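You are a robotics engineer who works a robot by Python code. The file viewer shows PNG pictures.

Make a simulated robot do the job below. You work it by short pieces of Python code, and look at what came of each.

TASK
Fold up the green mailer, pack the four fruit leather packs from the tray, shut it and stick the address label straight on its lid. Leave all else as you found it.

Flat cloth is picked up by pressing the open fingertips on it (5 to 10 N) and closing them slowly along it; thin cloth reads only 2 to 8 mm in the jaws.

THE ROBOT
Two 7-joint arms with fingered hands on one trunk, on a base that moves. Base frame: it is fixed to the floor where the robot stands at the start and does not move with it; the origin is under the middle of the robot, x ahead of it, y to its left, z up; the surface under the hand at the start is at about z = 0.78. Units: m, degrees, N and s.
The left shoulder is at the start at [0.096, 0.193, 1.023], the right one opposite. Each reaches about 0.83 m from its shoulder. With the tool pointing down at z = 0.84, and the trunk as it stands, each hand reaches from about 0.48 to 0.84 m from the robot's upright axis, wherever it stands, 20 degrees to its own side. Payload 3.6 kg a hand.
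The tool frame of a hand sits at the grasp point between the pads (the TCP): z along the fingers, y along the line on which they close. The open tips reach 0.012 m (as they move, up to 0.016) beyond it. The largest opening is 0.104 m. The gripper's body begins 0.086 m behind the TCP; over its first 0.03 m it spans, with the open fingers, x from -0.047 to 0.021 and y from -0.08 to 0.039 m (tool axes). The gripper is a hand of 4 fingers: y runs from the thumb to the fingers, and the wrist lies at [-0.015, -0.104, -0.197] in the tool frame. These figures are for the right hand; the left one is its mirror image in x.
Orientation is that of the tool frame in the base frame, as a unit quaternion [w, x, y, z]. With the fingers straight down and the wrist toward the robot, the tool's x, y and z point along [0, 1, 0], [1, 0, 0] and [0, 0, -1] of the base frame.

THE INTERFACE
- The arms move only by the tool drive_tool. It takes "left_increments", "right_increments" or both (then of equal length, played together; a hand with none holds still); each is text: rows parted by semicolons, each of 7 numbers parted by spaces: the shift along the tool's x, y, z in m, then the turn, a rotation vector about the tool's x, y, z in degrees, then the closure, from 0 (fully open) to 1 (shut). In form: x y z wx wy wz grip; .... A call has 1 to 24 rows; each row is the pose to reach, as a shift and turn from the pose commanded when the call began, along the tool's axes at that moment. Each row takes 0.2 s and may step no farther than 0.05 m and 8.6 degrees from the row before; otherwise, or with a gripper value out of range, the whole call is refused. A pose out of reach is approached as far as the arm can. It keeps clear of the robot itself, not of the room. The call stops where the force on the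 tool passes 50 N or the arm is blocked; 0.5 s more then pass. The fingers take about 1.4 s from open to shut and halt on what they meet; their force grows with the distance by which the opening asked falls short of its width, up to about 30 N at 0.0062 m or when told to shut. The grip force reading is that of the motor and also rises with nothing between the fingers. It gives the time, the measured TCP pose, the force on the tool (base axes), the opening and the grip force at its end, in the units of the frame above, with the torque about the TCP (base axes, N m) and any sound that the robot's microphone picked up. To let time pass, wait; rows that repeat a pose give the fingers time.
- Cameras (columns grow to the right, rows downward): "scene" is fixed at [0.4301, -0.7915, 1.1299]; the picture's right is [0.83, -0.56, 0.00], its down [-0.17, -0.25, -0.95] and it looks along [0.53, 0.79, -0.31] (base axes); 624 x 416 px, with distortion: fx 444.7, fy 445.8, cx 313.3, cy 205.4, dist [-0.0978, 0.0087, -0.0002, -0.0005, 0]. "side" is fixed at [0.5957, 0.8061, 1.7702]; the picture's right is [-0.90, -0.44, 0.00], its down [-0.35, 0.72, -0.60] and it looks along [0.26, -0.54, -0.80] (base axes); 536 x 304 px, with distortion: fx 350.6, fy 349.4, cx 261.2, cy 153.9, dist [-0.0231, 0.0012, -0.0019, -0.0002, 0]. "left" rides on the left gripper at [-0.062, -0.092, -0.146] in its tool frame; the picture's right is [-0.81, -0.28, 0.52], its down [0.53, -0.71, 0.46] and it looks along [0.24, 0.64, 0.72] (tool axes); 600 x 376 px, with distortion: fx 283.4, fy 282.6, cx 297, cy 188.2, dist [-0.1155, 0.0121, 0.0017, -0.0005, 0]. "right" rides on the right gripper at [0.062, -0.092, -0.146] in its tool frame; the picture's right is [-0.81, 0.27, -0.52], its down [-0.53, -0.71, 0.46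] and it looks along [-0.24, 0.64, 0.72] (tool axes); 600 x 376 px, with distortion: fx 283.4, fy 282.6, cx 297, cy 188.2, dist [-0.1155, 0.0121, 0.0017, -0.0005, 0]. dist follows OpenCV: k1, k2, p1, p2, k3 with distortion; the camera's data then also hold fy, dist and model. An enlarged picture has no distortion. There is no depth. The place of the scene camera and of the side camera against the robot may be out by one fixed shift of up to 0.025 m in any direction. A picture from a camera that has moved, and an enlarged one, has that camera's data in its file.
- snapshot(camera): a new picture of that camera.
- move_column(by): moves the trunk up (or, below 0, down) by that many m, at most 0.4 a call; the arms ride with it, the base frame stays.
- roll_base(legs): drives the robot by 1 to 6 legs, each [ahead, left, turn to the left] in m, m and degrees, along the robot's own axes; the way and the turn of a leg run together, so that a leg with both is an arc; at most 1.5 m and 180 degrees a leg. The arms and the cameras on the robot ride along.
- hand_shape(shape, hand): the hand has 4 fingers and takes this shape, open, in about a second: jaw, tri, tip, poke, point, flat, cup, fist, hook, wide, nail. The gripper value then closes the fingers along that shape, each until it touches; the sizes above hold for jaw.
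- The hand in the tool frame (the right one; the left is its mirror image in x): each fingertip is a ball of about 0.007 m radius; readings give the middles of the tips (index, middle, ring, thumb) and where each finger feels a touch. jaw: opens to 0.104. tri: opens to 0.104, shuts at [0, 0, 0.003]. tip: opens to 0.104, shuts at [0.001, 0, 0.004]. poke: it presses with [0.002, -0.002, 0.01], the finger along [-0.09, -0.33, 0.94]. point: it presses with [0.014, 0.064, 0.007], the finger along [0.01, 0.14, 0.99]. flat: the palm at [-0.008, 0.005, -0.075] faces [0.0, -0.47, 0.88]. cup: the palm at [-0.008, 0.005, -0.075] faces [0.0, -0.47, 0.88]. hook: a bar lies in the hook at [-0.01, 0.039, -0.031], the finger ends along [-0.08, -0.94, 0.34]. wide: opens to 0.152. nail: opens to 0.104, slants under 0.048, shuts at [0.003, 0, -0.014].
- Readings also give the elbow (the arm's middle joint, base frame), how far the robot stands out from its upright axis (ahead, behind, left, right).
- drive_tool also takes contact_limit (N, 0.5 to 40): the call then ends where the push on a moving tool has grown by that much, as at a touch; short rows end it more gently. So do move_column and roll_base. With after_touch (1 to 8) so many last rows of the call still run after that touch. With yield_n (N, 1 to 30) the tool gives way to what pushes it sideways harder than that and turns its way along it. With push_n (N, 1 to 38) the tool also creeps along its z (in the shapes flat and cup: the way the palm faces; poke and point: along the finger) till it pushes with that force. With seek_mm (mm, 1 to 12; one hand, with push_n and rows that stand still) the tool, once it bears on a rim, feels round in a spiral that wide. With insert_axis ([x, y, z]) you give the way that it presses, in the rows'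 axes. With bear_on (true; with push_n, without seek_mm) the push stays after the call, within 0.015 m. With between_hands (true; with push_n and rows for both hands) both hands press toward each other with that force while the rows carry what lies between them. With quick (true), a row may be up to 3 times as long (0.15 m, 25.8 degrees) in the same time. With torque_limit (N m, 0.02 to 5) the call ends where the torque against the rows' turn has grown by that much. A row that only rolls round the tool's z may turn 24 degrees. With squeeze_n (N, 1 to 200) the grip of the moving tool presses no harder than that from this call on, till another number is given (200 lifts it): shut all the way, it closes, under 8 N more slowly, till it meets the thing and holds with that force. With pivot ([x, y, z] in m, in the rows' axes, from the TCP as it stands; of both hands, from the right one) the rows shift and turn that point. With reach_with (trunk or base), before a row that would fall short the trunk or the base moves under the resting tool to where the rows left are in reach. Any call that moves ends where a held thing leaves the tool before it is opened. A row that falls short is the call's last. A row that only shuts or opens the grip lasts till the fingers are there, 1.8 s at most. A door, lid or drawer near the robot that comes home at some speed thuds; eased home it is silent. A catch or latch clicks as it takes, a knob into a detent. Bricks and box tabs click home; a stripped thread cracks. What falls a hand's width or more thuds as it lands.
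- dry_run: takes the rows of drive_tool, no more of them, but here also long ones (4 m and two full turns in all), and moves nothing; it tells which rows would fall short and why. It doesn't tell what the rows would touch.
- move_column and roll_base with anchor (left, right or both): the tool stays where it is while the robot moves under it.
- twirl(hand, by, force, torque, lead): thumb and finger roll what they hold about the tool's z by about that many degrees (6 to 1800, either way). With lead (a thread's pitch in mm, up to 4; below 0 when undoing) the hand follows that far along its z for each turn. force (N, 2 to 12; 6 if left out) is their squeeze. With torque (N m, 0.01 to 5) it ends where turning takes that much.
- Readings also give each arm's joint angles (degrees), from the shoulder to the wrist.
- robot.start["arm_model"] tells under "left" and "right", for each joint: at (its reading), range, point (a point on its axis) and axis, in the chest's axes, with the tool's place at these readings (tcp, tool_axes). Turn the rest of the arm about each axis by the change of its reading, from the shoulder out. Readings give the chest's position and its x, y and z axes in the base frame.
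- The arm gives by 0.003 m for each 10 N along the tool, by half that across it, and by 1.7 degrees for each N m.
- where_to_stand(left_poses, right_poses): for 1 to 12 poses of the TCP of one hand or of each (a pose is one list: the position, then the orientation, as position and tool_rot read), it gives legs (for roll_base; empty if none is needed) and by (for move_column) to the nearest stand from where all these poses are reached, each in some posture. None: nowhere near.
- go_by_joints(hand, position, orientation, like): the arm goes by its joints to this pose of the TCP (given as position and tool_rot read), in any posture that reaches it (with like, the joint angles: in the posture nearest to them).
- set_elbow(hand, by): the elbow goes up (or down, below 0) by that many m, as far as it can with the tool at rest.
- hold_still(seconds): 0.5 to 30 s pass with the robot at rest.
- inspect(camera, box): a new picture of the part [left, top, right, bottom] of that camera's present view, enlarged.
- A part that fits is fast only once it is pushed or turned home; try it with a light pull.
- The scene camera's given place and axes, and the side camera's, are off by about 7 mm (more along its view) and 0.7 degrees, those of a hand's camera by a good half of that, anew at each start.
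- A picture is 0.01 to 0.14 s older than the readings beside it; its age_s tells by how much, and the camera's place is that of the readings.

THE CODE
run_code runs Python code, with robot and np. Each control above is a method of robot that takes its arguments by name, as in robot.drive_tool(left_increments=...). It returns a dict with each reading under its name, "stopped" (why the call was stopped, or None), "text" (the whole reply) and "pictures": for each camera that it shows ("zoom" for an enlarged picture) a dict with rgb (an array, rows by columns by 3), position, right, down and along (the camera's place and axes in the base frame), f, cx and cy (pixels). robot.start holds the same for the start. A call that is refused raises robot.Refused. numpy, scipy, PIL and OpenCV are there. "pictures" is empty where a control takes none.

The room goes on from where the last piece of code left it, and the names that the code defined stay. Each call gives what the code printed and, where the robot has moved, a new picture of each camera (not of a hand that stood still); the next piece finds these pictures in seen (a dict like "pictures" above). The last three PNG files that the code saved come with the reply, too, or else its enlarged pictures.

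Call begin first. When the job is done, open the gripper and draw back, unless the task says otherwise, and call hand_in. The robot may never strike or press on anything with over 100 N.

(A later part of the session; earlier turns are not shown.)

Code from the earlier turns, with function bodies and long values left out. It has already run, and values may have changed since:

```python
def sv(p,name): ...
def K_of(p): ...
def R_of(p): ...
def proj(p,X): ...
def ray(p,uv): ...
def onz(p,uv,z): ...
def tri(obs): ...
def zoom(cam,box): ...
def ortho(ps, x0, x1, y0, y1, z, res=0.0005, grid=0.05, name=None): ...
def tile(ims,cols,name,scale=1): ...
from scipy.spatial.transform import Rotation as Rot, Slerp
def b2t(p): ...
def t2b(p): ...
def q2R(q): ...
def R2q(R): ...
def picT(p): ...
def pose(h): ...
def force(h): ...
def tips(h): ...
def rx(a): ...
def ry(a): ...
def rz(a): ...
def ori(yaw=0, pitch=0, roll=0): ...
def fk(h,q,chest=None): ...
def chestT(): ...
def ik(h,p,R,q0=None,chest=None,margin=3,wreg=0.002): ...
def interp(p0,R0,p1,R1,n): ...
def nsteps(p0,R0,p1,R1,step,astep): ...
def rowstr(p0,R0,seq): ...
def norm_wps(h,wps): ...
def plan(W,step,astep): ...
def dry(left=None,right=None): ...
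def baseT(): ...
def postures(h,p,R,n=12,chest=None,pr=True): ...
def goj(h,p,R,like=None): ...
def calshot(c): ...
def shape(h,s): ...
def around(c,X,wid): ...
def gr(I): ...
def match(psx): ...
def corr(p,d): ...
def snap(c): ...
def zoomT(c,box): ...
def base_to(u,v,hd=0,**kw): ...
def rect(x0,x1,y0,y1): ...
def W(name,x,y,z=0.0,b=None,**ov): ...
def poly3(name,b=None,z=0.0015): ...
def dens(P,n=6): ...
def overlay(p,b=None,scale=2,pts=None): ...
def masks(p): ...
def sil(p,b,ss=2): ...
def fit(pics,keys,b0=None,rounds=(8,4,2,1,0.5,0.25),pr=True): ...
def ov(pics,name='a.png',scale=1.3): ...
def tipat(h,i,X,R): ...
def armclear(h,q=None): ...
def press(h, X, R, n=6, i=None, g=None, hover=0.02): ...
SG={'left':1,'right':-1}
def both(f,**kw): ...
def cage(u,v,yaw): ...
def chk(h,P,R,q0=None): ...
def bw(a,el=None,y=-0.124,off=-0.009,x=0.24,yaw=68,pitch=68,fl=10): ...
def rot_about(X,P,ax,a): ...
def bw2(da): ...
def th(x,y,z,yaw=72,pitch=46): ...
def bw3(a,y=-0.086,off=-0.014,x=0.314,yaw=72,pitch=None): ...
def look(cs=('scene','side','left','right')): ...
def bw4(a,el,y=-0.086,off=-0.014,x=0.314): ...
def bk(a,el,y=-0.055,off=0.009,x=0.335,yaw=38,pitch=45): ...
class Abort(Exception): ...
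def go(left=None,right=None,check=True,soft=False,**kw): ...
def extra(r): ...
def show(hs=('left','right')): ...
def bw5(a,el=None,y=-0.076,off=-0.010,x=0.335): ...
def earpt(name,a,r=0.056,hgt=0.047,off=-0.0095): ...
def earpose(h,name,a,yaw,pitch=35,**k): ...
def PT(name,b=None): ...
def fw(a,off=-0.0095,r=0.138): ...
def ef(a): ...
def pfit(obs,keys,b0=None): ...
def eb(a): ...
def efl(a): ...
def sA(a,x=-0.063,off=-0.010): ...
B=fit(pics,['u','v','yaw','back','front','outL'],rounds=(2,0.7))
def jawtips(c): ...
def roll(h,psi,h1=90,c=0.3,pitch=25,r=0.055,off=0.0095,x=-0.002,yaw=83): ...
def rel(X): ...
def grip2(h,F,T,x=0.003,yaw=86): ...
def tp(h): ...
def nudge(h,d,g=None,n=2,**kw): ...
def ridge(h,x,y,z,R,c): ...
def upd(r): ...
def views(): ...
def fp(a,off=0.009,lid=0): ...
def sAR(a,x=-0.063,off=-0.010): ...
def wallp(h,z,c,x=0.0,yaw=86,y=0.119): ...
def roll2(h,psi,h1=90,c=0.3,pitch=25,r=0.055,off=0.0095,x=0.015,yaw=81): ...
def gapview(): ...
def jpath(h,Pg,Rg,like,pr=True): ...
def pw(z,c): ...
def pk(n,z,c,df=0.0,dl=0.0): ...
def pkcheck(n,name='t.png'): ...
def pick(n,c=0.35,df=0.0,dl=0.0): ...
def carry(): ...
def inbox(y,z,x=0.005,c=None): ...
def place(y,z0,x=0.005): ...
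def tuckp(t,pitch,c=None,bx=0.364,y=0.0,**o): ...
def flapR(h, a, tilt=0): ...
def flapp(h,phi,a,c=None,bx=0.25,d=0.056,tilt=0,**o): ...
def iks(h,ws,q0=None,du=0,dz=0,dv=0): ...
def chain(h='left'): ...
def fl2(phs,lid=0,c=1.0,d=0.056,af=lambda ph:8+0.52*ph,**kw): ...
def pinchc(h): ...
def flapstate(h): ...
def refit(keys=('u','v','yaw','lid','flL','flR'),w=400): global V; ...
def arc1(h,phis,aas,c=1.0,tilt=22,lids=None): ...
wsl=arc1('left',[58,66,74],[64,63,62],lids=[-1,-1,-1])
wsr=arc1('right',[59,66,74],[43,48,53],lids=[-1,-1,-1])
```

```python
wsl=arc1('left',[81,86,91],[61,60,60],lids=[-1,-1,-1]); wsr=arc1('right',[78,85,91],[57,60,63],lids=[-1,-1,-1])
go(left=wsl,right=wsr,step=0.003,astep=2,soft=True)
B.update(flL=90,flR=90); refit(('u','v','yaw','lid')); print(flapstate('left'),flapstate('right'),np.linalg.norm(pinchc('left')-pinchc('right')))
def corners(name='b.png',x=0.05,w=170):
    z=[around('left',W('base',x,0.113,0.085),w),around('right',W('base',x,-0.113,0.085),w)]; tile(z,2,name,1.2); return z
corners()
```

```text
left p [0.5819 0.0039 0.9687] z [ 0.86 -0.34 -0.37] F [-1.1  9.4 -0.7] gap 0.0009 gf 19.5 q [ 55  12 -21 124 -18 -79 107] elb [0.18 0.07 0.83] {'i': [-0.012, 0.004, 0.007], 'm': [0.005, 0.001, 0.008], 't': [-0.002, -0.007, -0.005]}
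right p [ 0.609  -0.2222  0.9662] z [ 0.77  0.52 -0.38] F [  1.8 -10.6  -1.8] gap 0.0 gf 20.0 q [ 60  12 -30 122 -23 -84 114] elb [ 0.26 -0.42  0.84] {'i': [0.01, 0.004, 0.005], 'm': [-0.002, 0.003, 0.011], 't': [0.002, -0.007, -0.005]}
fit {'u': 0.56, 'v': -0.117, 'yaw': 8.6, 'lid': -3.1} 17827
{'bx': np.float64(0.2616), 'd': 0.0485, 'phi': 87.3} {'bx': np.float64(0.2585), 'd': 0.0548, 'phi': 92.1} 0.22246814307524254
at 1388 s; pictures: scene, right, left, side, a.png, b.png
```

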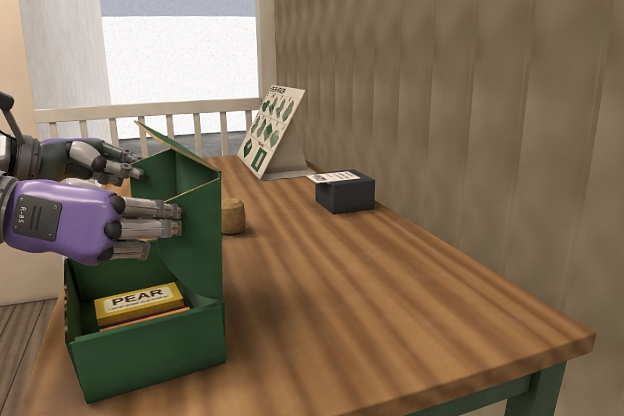

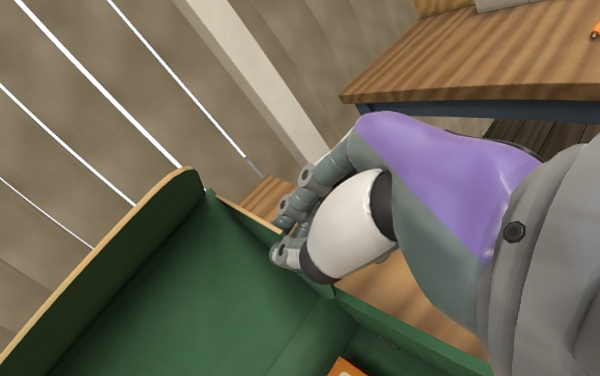

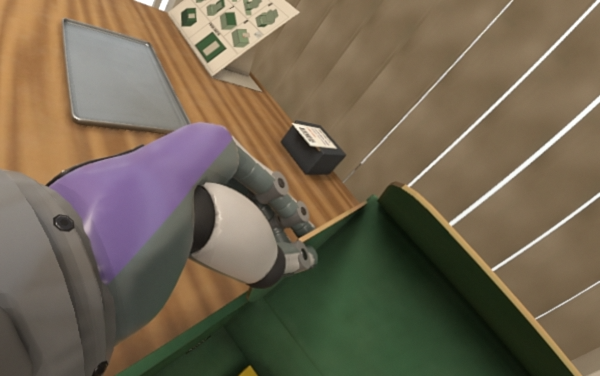

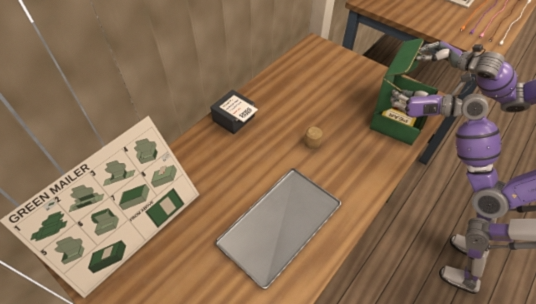

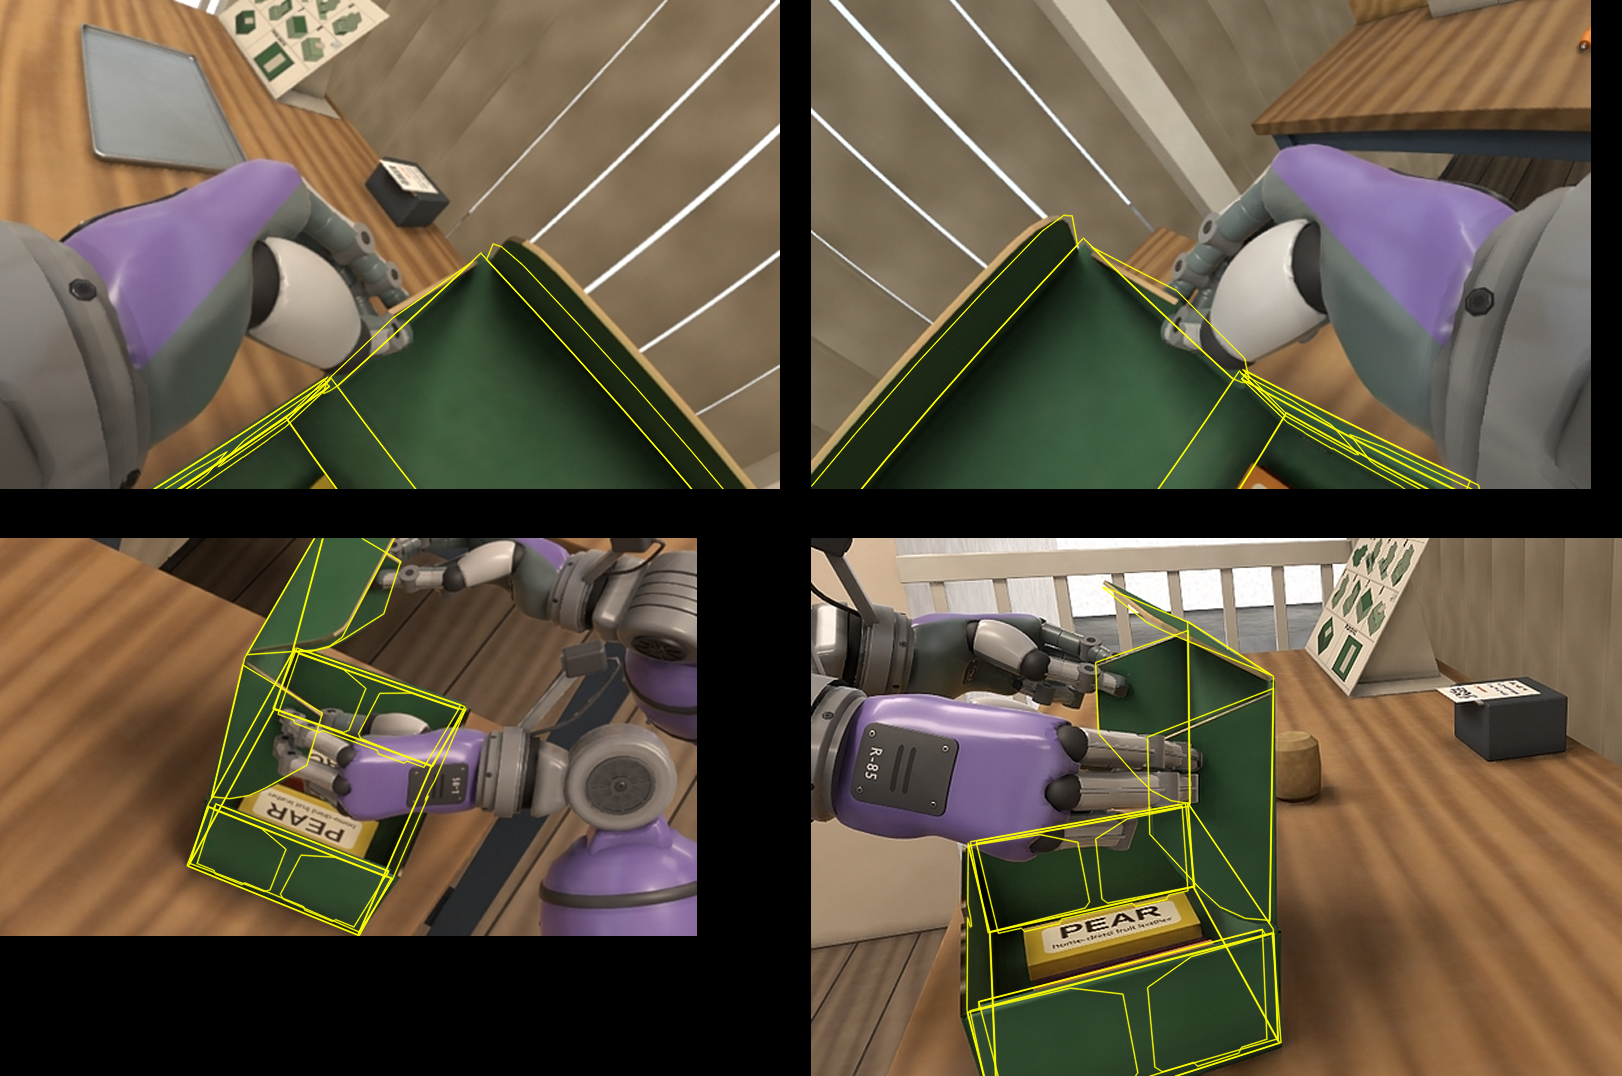

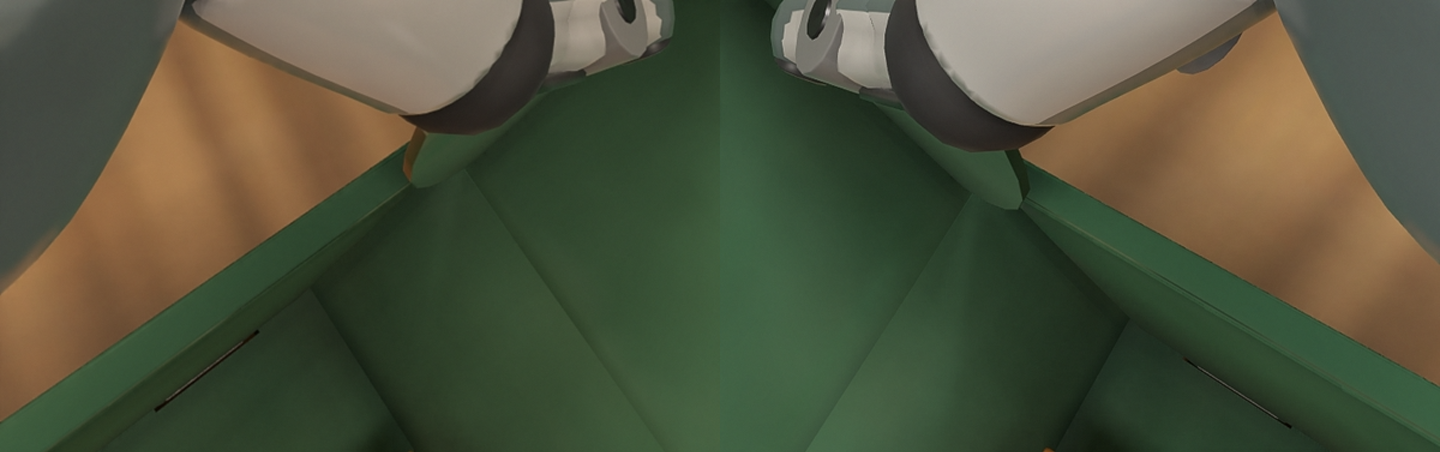

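```python
def lower(dl,fr=0.25,dy=(0,0),n=4,c=1.0,hs=('left','right'),**kw):
    Hh=W('lid',0.156,0,0.0012); ay=rz(B['yaw'])@np.array([0,1,0.]); o={}
    for h,d in zip(('left','right'),dy):
        if h not in hs: continue
        p,R=pose(h); X=pinchc(h); off=R.T@(X-p); o[h]=[]
        for k in range(1,n+1):
            a=np.radians(dl*k/n); Q=Rot.from_rotvec(-ay*a).as_matrix(); Rn=Rot.from_rotvec(-ay*a*fr).as_matrix()@R
            o[h].append((Hh+Q@(X-Hh)-SG[h]*ay*d*min(1,2*k/n)-Rn@off,Rn,c))
    r=go(**o,step=0.003,astep=2,soft=True,**kw); B['lid']+=dl; return r
lower(12,dy=(0.002,0.0),squeeze_n=13)
refit(('u','v','yaw','lid')); print(flapstate('left'),flapstate('right'),np.linalg.norm(pinchc('left')-pinchc('right'))); corners();
```

```text
left p [ 0.5588 -0.0025  0.9601] z [ 0.88 -0.34 -0.33] F [1.3 7.4 3.4] gap 0.0036 gf 12.7 q [ 49  14 -22 128 -22 -74 110] elb [0.15 0.07 0.82] {'i': [-0.007, 0.004, 0.006], 'm': [0.005, 0.002, 0.008], 't': [0.001, -0.007, -0.004]}
right p [ 0.588  -0.2239  0.957 ] z [ 0.78  0.53 -0.33] F [ 1.  -6.7  0.9] gap 0.0008 gf 12.9 q [ 54  14 -31 125 -28 -79 117] elb [ 0.23 -0.43  0.83] {'i': [0.01, 0.004, 0.006], 'm': [-0.004, 0.004, 0.011], 't': [0.0, -0.007, -0.005]}
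fit {'u': 0.558, 'v': -0.1202, 'yaw': 8.7, 'lid': 7.0} 17563
{'bx': np.float64(0.2599), 'd': 0.0519, 'phi': 86.6} {'bx': np.float64(0.2576), 'd': 0.0554, 'phi': 96.2} 0.2190580624289034
at 1391 s; pictures: scene, right, left, side, a.png, b.png
```

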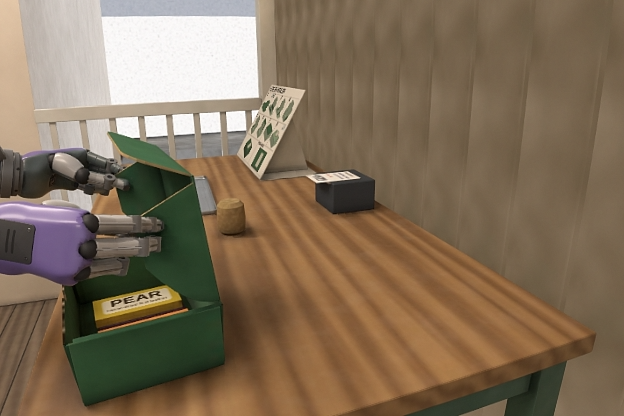

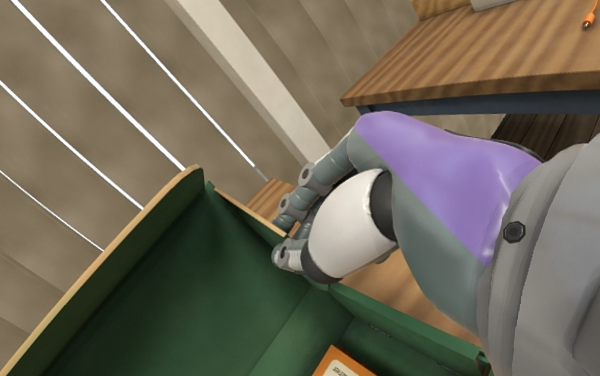

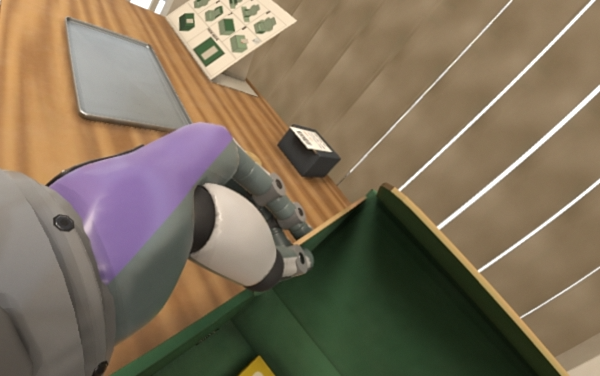

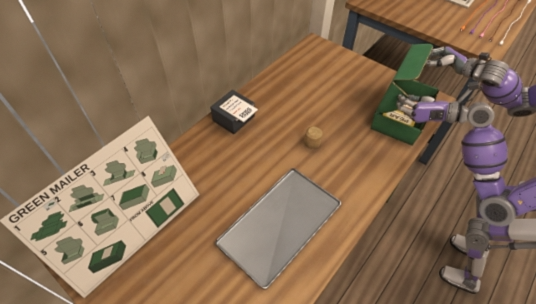

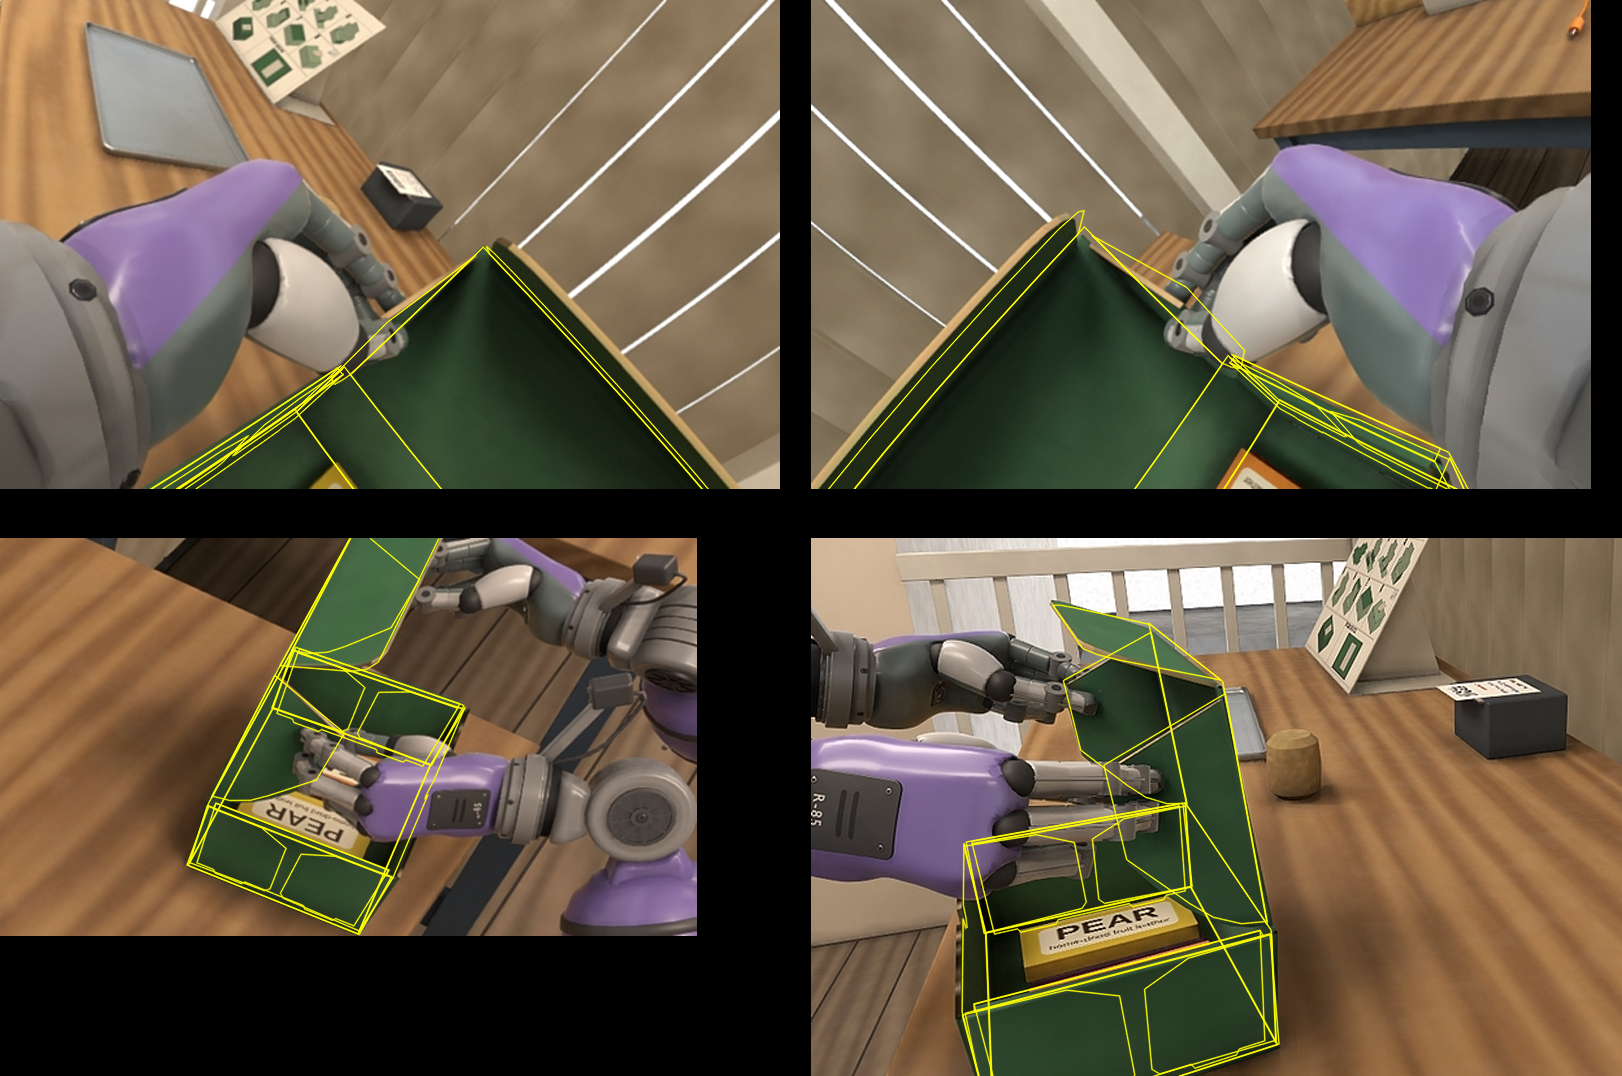

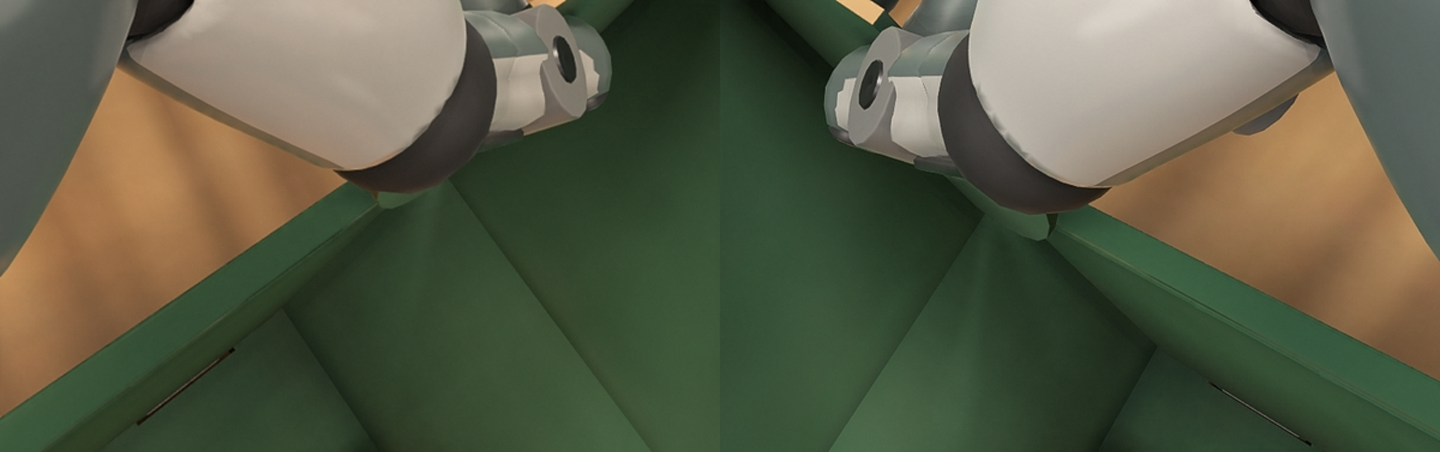

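```python
def rebal(da,dy,dyl=0):
    ay=rz(B['yaw'])@np.array([0,1,0.]); o={}
    for h in ('left','right'):
        p,R=pose(h); X=pinchc(h); off=R.T@(X-p); Rn=rz(da)@R; o[h]=[(X+ay*(dy+(dyl if h=='left' else 0))-Rn@off,Rn,1.0)]
    go(**o,step=0.001,astep=1.5,soft=True)
rebal(5,-0.004)
refit(('u','v','yaw','lid')); print(flapstate('left'),flapstate('right'),np.linalg.norm(pinchc('left')-pinchc('right'))); corners();
```

```text
left p [ 0.5597 -0.0066  0.9585] z [ 0.91 -0.26 -0.33] F [-0.1  6.5  2.3] gap 0.0035 gf 12.7 q [ 51  13 -27 127 -30 -80 115] elb [0.16 0.07 0.82] {'i': [-0.008, 0.004, 0.006], 'm': [0.006, 0.002, 0.008], 't': [0.0, -0.007, -0.004]}
right p [ 0.5881 -0.2283  0.9572] z [ 0.74  0.59 -0.33] F [ 0.8 -7.5  1.9] gap 0.001 gf 13.2 q [ 53  18 -30 127 -20 -76 116] elb [ 0.23 -0.45  0.83] {'i': [0.01, 0.004, 0.006], 'm': [-0.005, 0.004, 0.012], 't': [-0.0, -0.007, -0.006]}
fit {'u': 0.5572, 'v': -0.1192, 'yaw': 8.9, 'lid': 7.0} 19179
{'bx': np.float64(0.2579), 'd': 0.0506, 'phi': 92.5} {'bx': np.float64(0.2579), 'd': 0.0556, 'phi': 90.8} 0.21912103213748657
at 1392 s; pictures: scene, right, left, side, a.png, b.png
```

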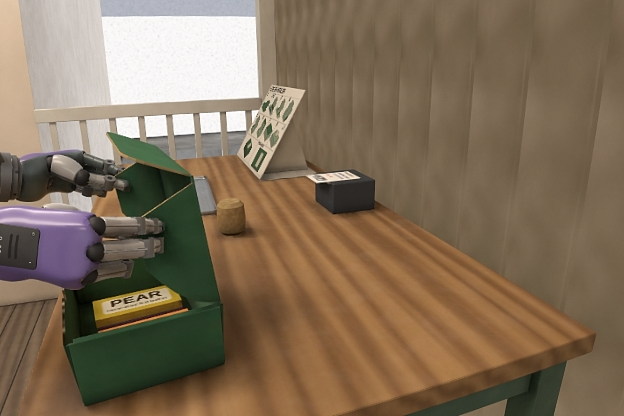

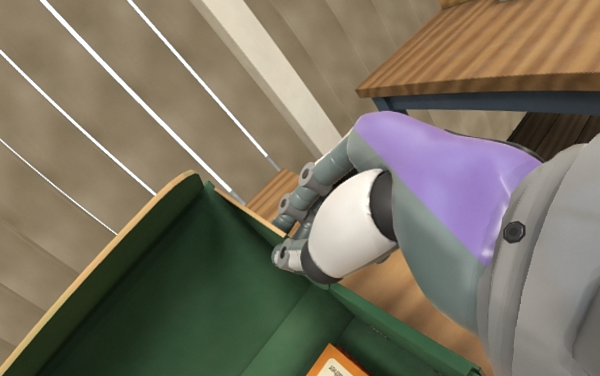

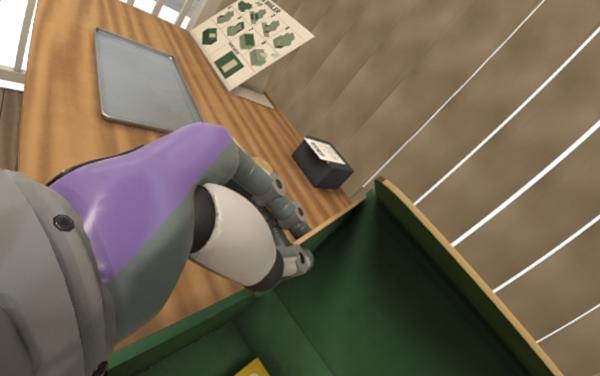

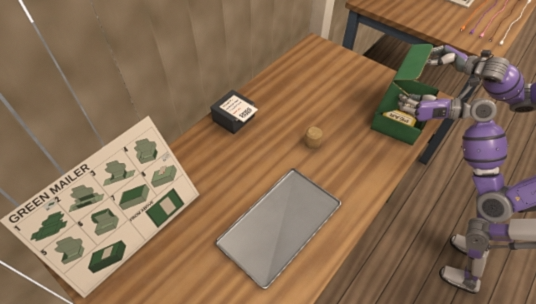

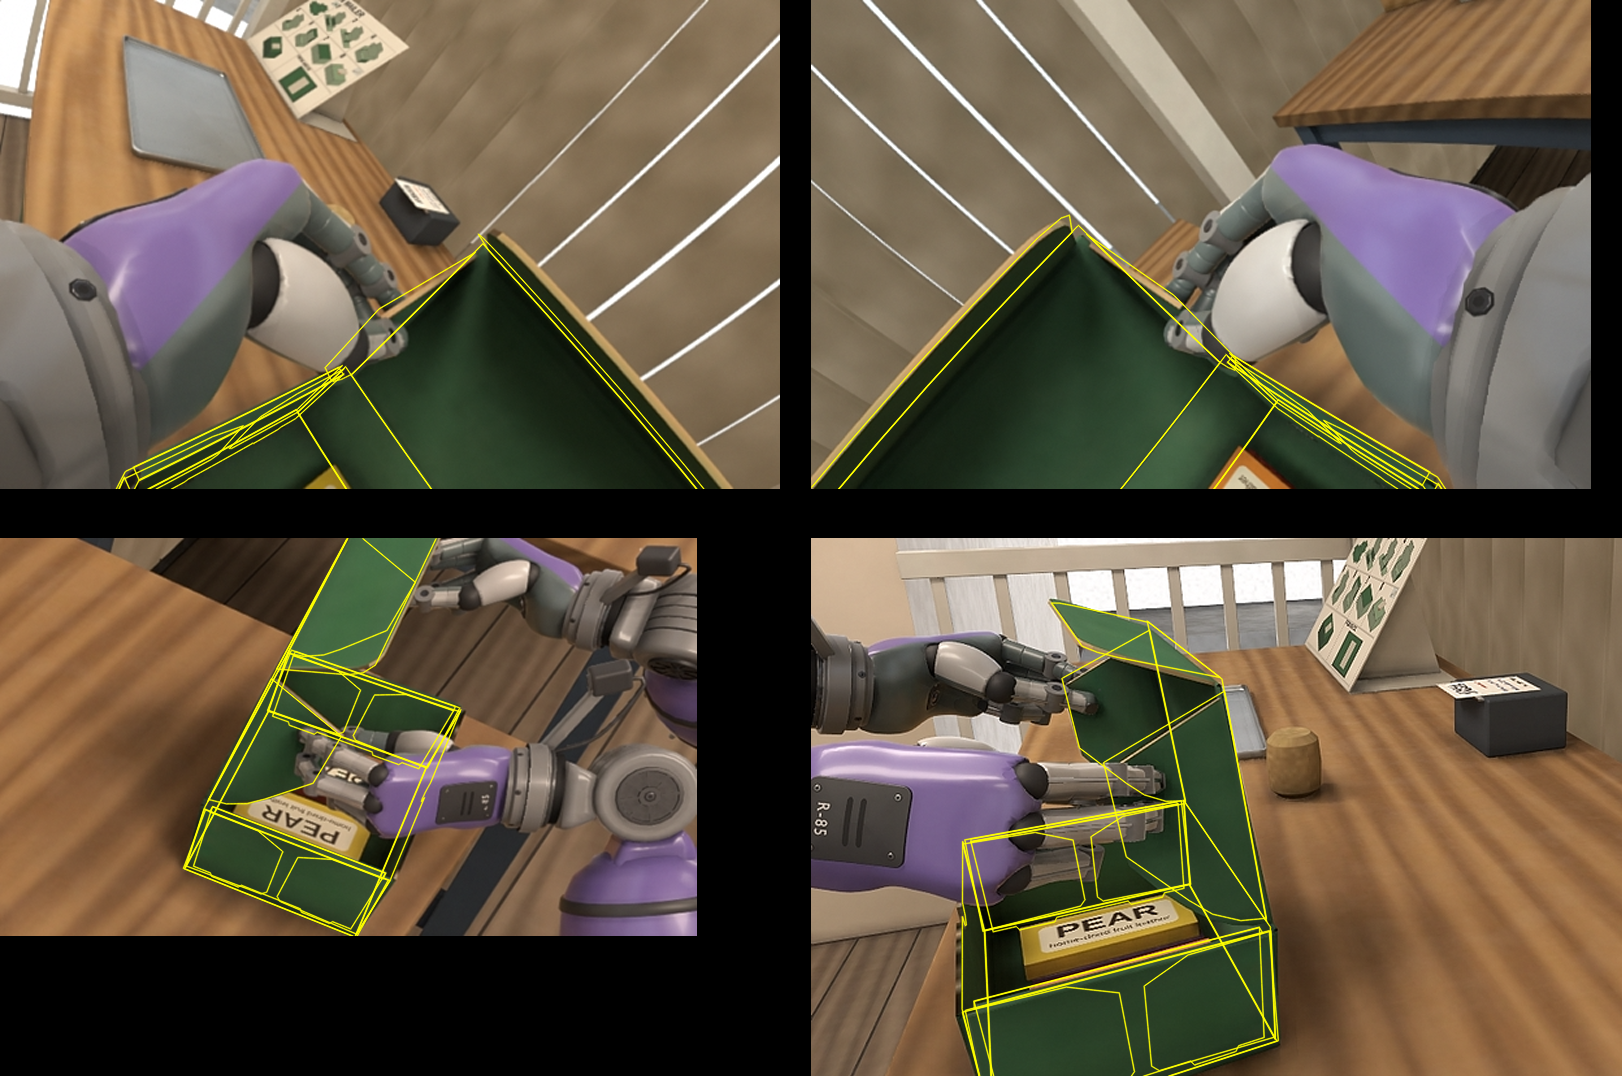

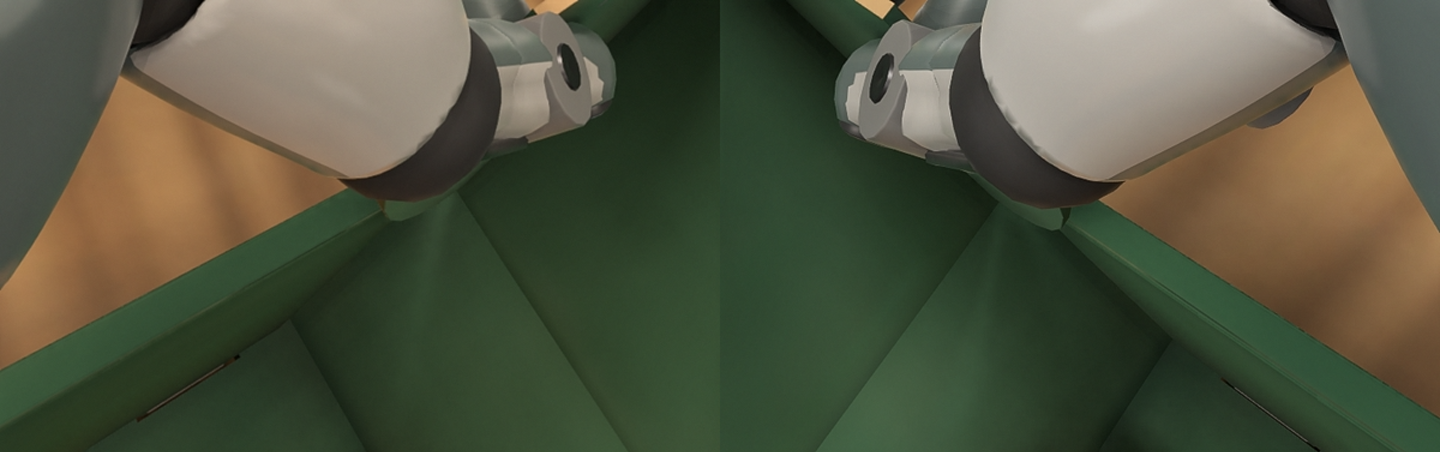

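```python
lower(10,fr=0.2); lower(11,fr=0.2)
refit(('u','v','yaw','lid')); print(flapstate('left'),flapstate('right'),np.linalg.norm(pinchc('left')-pinchc('right')))
```

```text
left p [ 0.5431 -0.0095  0.9484] z [ 0.92 -0.27 -0.29] F [-2.2  7.   4.6] gap 0.0029 gf 13.0 q [ 47  14 -28 129 -33 -76 118] elb [0.14 0.07 0.81] {'i': [-0.01, 0.003, 0.006], 'm': [0.005, 0.002, 0.008], 't': [0.0, -0.007, -0.005]}
right p [ 0.5743 -0.2308  0.9451] z [ 0.75  0.6  -0.29] F [ 1.6 -7.4  3.5] gap 0.001 gf 13.2 q [ 48  19 -30 129 -24 -71 118] elb [ 0.21 -0.46  0.82] {'i': [0.011, 0.005, 0.007], 'm': [-0.005, 0.005, 0.011], 't': [-0.0, -0.007, -0.006]}
left p [ 0.5278 -0.0098  0.9327] z [ 0.93 -0.26 -0.26] F [-2.6  6.5  5.2] gap 0.0029 gf 13.0 q [ 42  15 -30 130 -38 -72 122] elb [0.11 0.08 0.8 ] {'i': [-0.009, 0.004, 0.006], 'm': [0.006, 0.001, 0.008], 't': [0.0, -0.006, -0.006]}
right p [ 0.5584 -0.2332  0.9302] z [ 0.76  0.59 -0.26] F [ 2.1 -5.8  2. ] gap 0.0018 gf 13.7 q [ 43  20 -31 129 -30 -67 123] elb [ 0.18 -0.46  0.82] {'i': [0.009, 0.005, 0.006], 'm': [-0.006, 0.004, 0.012], 't': [0.0, -0.006, -0.006]}
fit {'u': 0.557, 'v': -0.1192, 'yaw': 8.6, 'lid': 28.0} 21091
{'bx': np.float64(0.2606), 'd': 0.0503, 'phi': 90.0} {'bx': np.float64(0.2598), 'd': 0.0537, 'phi': 90.3} 0.22176567206831527
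at 1396 s; pictures: scene, right, left, side, a.png
```

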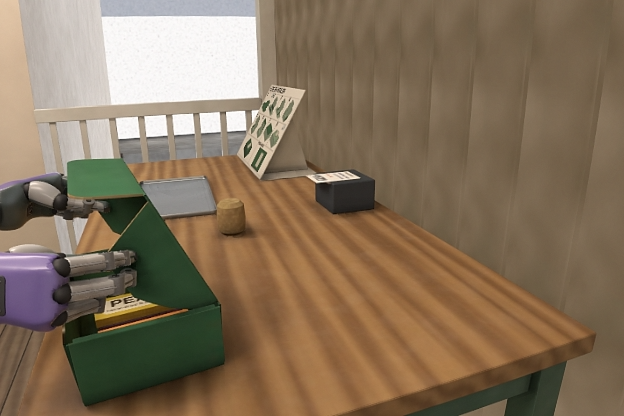

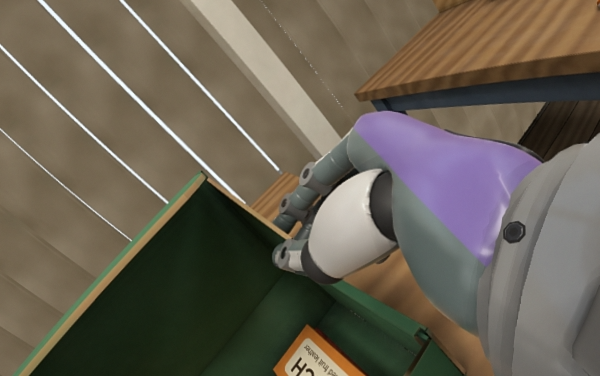

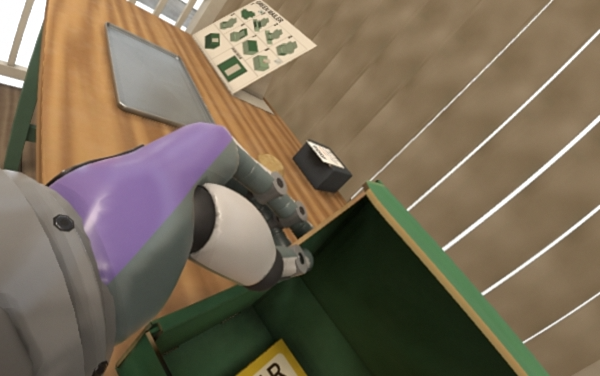

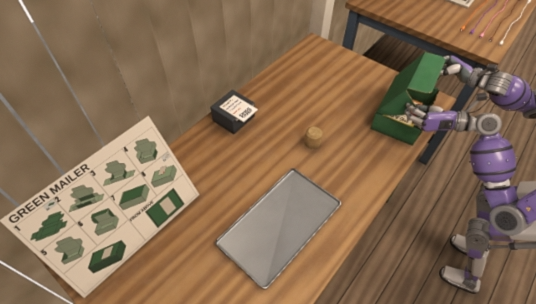

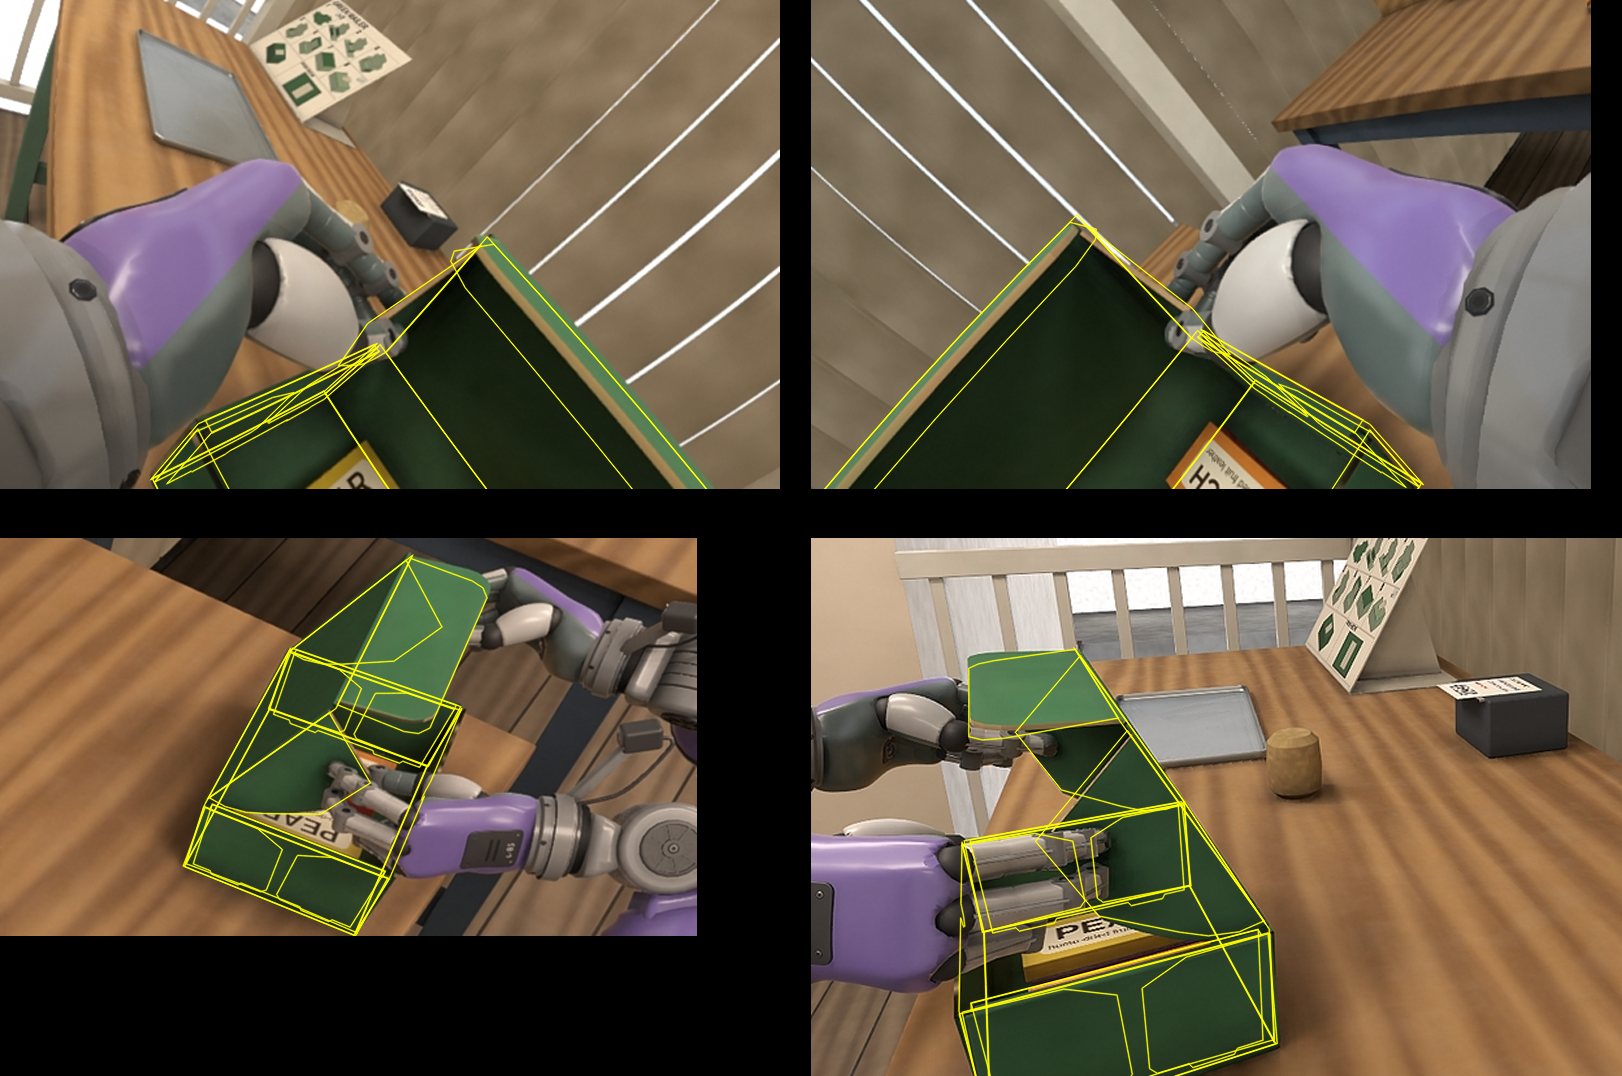

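```python
def hc(name='b.png',x=0.05):
    z=[around('side',W('base',x,0.113,0.085),60),around('scene',W('base',x,-0.113,0.085),110)]; tile(z,2,name,1.2); return z
hc();
```

```text
at 1396 s; pictures: b.png
```

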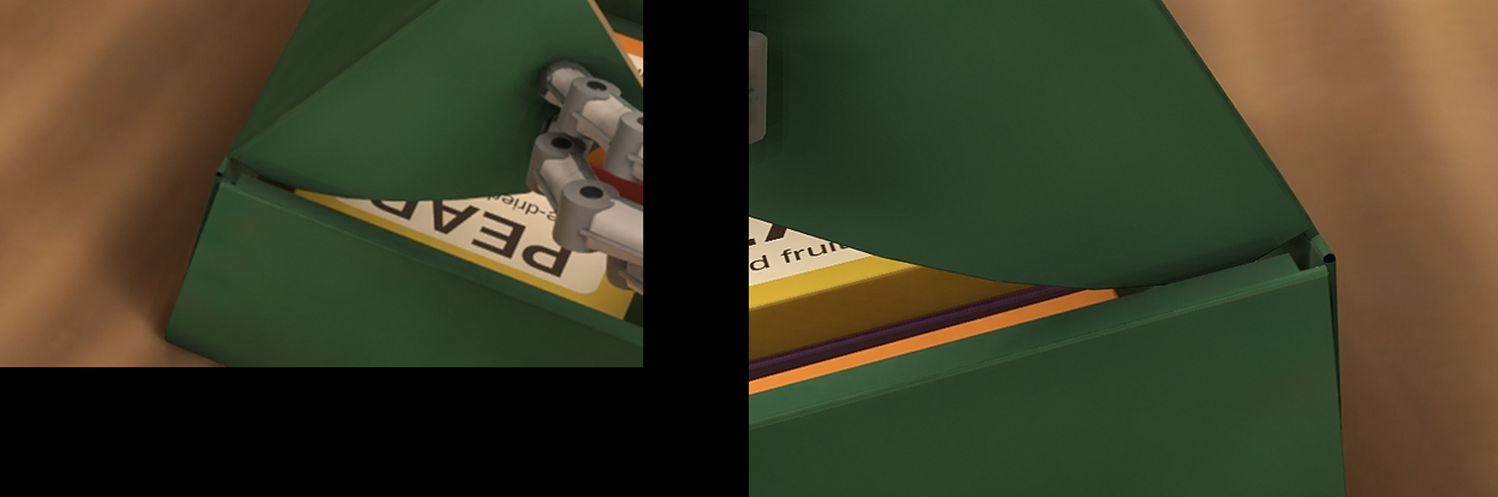

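```python
lower(8,fr=0.1,dy=(0.0012,0.0012)); print(flapstate('left'),flapstate('right')); tp('left'); tp('right'); hc();
```

```text
left p [ 0.519  -0.0134  0.9179] z [ 0.93 -0.27 -0.24] F [-1.6  6.9  3.4] gap 0.0024 gf 12.8 q [ 38  16 -30 130 -42 -69 126] elb [0.09 0.07 0.8 ] {'i': [-0.011, 0.004, 0.006], 'm': [0.005, 0.002, 0.008], 't': [-0.0, -0.007, -0.008]}
right p [ 0.5493 -0.2332  0.916 ] z [ 0.76  0.6  -0.25] F [ 1.3 -5.9  3.4] gap 0.0021 gf 12.9 q [ 40  20 -31 130 -33 -64 125] elb [ 0.16 -0.47  0.81] {'i': [0.01, 0.005, 0.007], 'm': [-0.004, 0.005, 0.011], 't': [0.0, -0.008, -0.007]}
{'bx': np.float64(0.2597), 'd': 0.0506, 'phi': 92.3} {'bx': np.float64(0.2593), 'd': 0.0539, 'phi': 91.0}
tips [-0.0125, 0.1137, 0.1471] [-0.0197, 0.117, 0.1285] [-0.0857, 0.1372, 0.1285] [-0.0223, 0.1026, 0.1361]
tips [-0.0148, -0.1161, 0.1439] [-0.0198, -0.1176, 0.1268] [-0.0876, -0.1442, 0.128] [-0.0262, -0.1033, 0.134]
at 1398 s; pictures: scene, right, left, side, b.png
```

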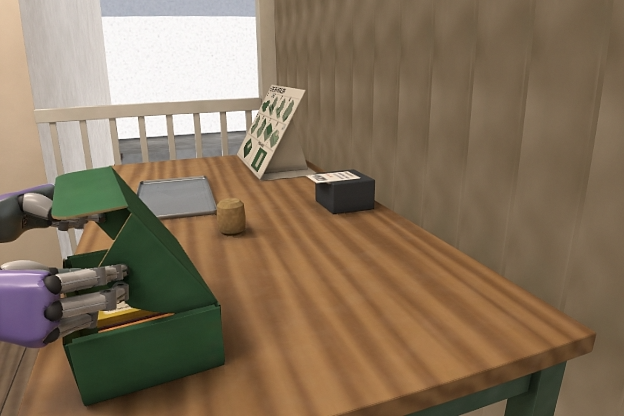

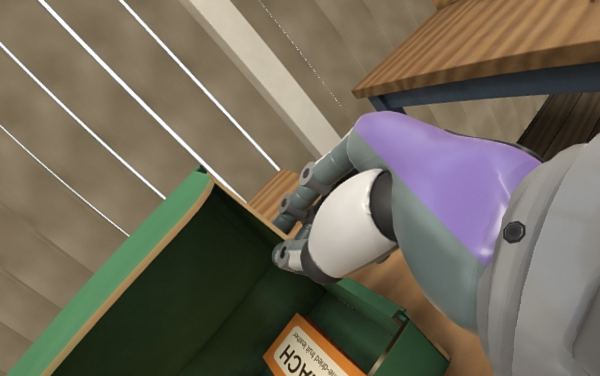

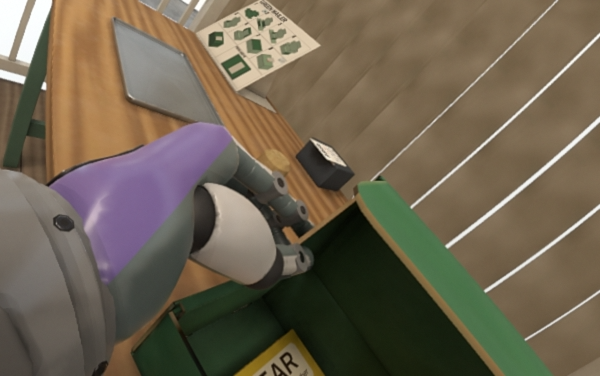

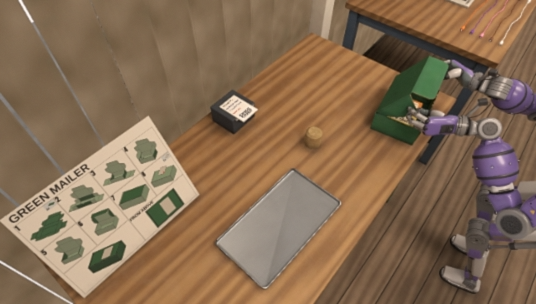

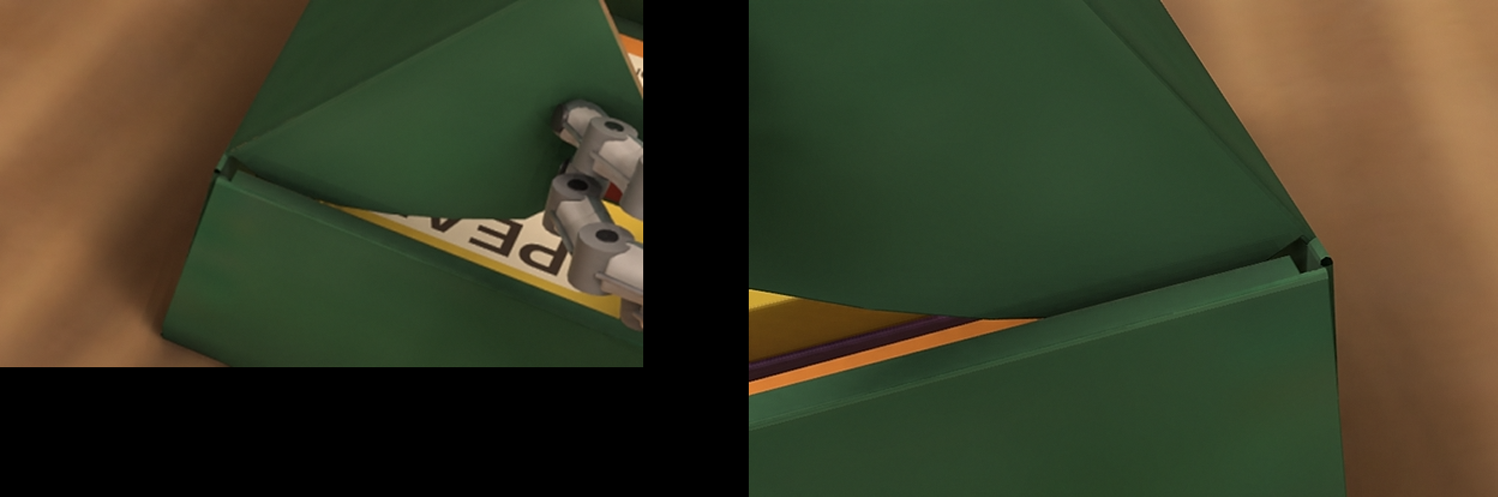

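```python
lower(7,fr=0); lower(7,fr=0); print(flapstate('left'),flapstate('right')); tp('left'); tp('right'); hc(x=0.02);
```

```text
left p [ 0.5121 -0.0149  0.9074] z [ 0.93 -0.26 -0.24] F [-2.7  6.5  2.9] gap 0.0038 gf 13.0 q [ 36  17 -31 129 -44 -68 128] elb [0.08 0.08 0.8 ] {'i': [-0.01, 0.004, 0.005], 'm': [0.006, 0.002, 0.008], 't': [0.001, -0.008, -0.008]}
right p [ 0.5432 -0.2333  0.9026] z [ 0.76  0.6  -0.25] F [ 1.1 -5.2  3.9] gap 0.0023 gf 12.7 q [ 38  21 -32 129 -36 -63 127] elb [ 0.15 -0.47  0.81] {'i': [0.01, 0.005, 0.006], 'm': [-0.005, 0.004, 0.011], 't': [0.001, -0.01, -0.01]}
left p [ 0.5071 -0.0147  0.8929] z [ 0.93 -0.26 -0.24] F [-2.1  5.6  2.8] gap 0.0039 gf 13.3 q [ 34  17 -31 128 -46 -66 130] elb [0.07 0.08 0.8 ] {'i': [-0.01, 0.004, 0.006], 'm': [0.004, 0.002, 0.008], 't': [0.0, -0.008, -0.009]}
right p [ 0.5385 -0.2345  0.8884] z [ 0.76  0.6  -0.25] F [ 0.4 -6.5  2.8] gap 0.0027 gf 13.2 q [ 35  21 -32 128 -38 -60 129] elb [ 0.14 -0.47  0.81] {'i': [0.01, 0.004, 0.008], 'm': [-0.005, 0.004, 0.01], 't': [-0.0, -0.01, -0.011]}
{'bx': np.float64(0.2627), 'd': 0.0514, 'phi': 92.5} {'bx': np.float64(0.2596), 'd': 0.0557, 'phi': 91.7}
tips [-0.0258, 0.1144, 0.1208] [-0.0341, 0.1168, 0.1037] [-0.0977, 0.1376, 0.1037] [-0.0358, 0.1019, 0.1125]
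tips [-0.0271, -0.1141, 0.1158] [-0.0306, -0.1158, 0.0996] [-0.0985, -0.1439, 0.1003] [-0.0382, -0.1038, 0.1065]
at 1402 s; pictures: scene, right, left, side, b.png
```

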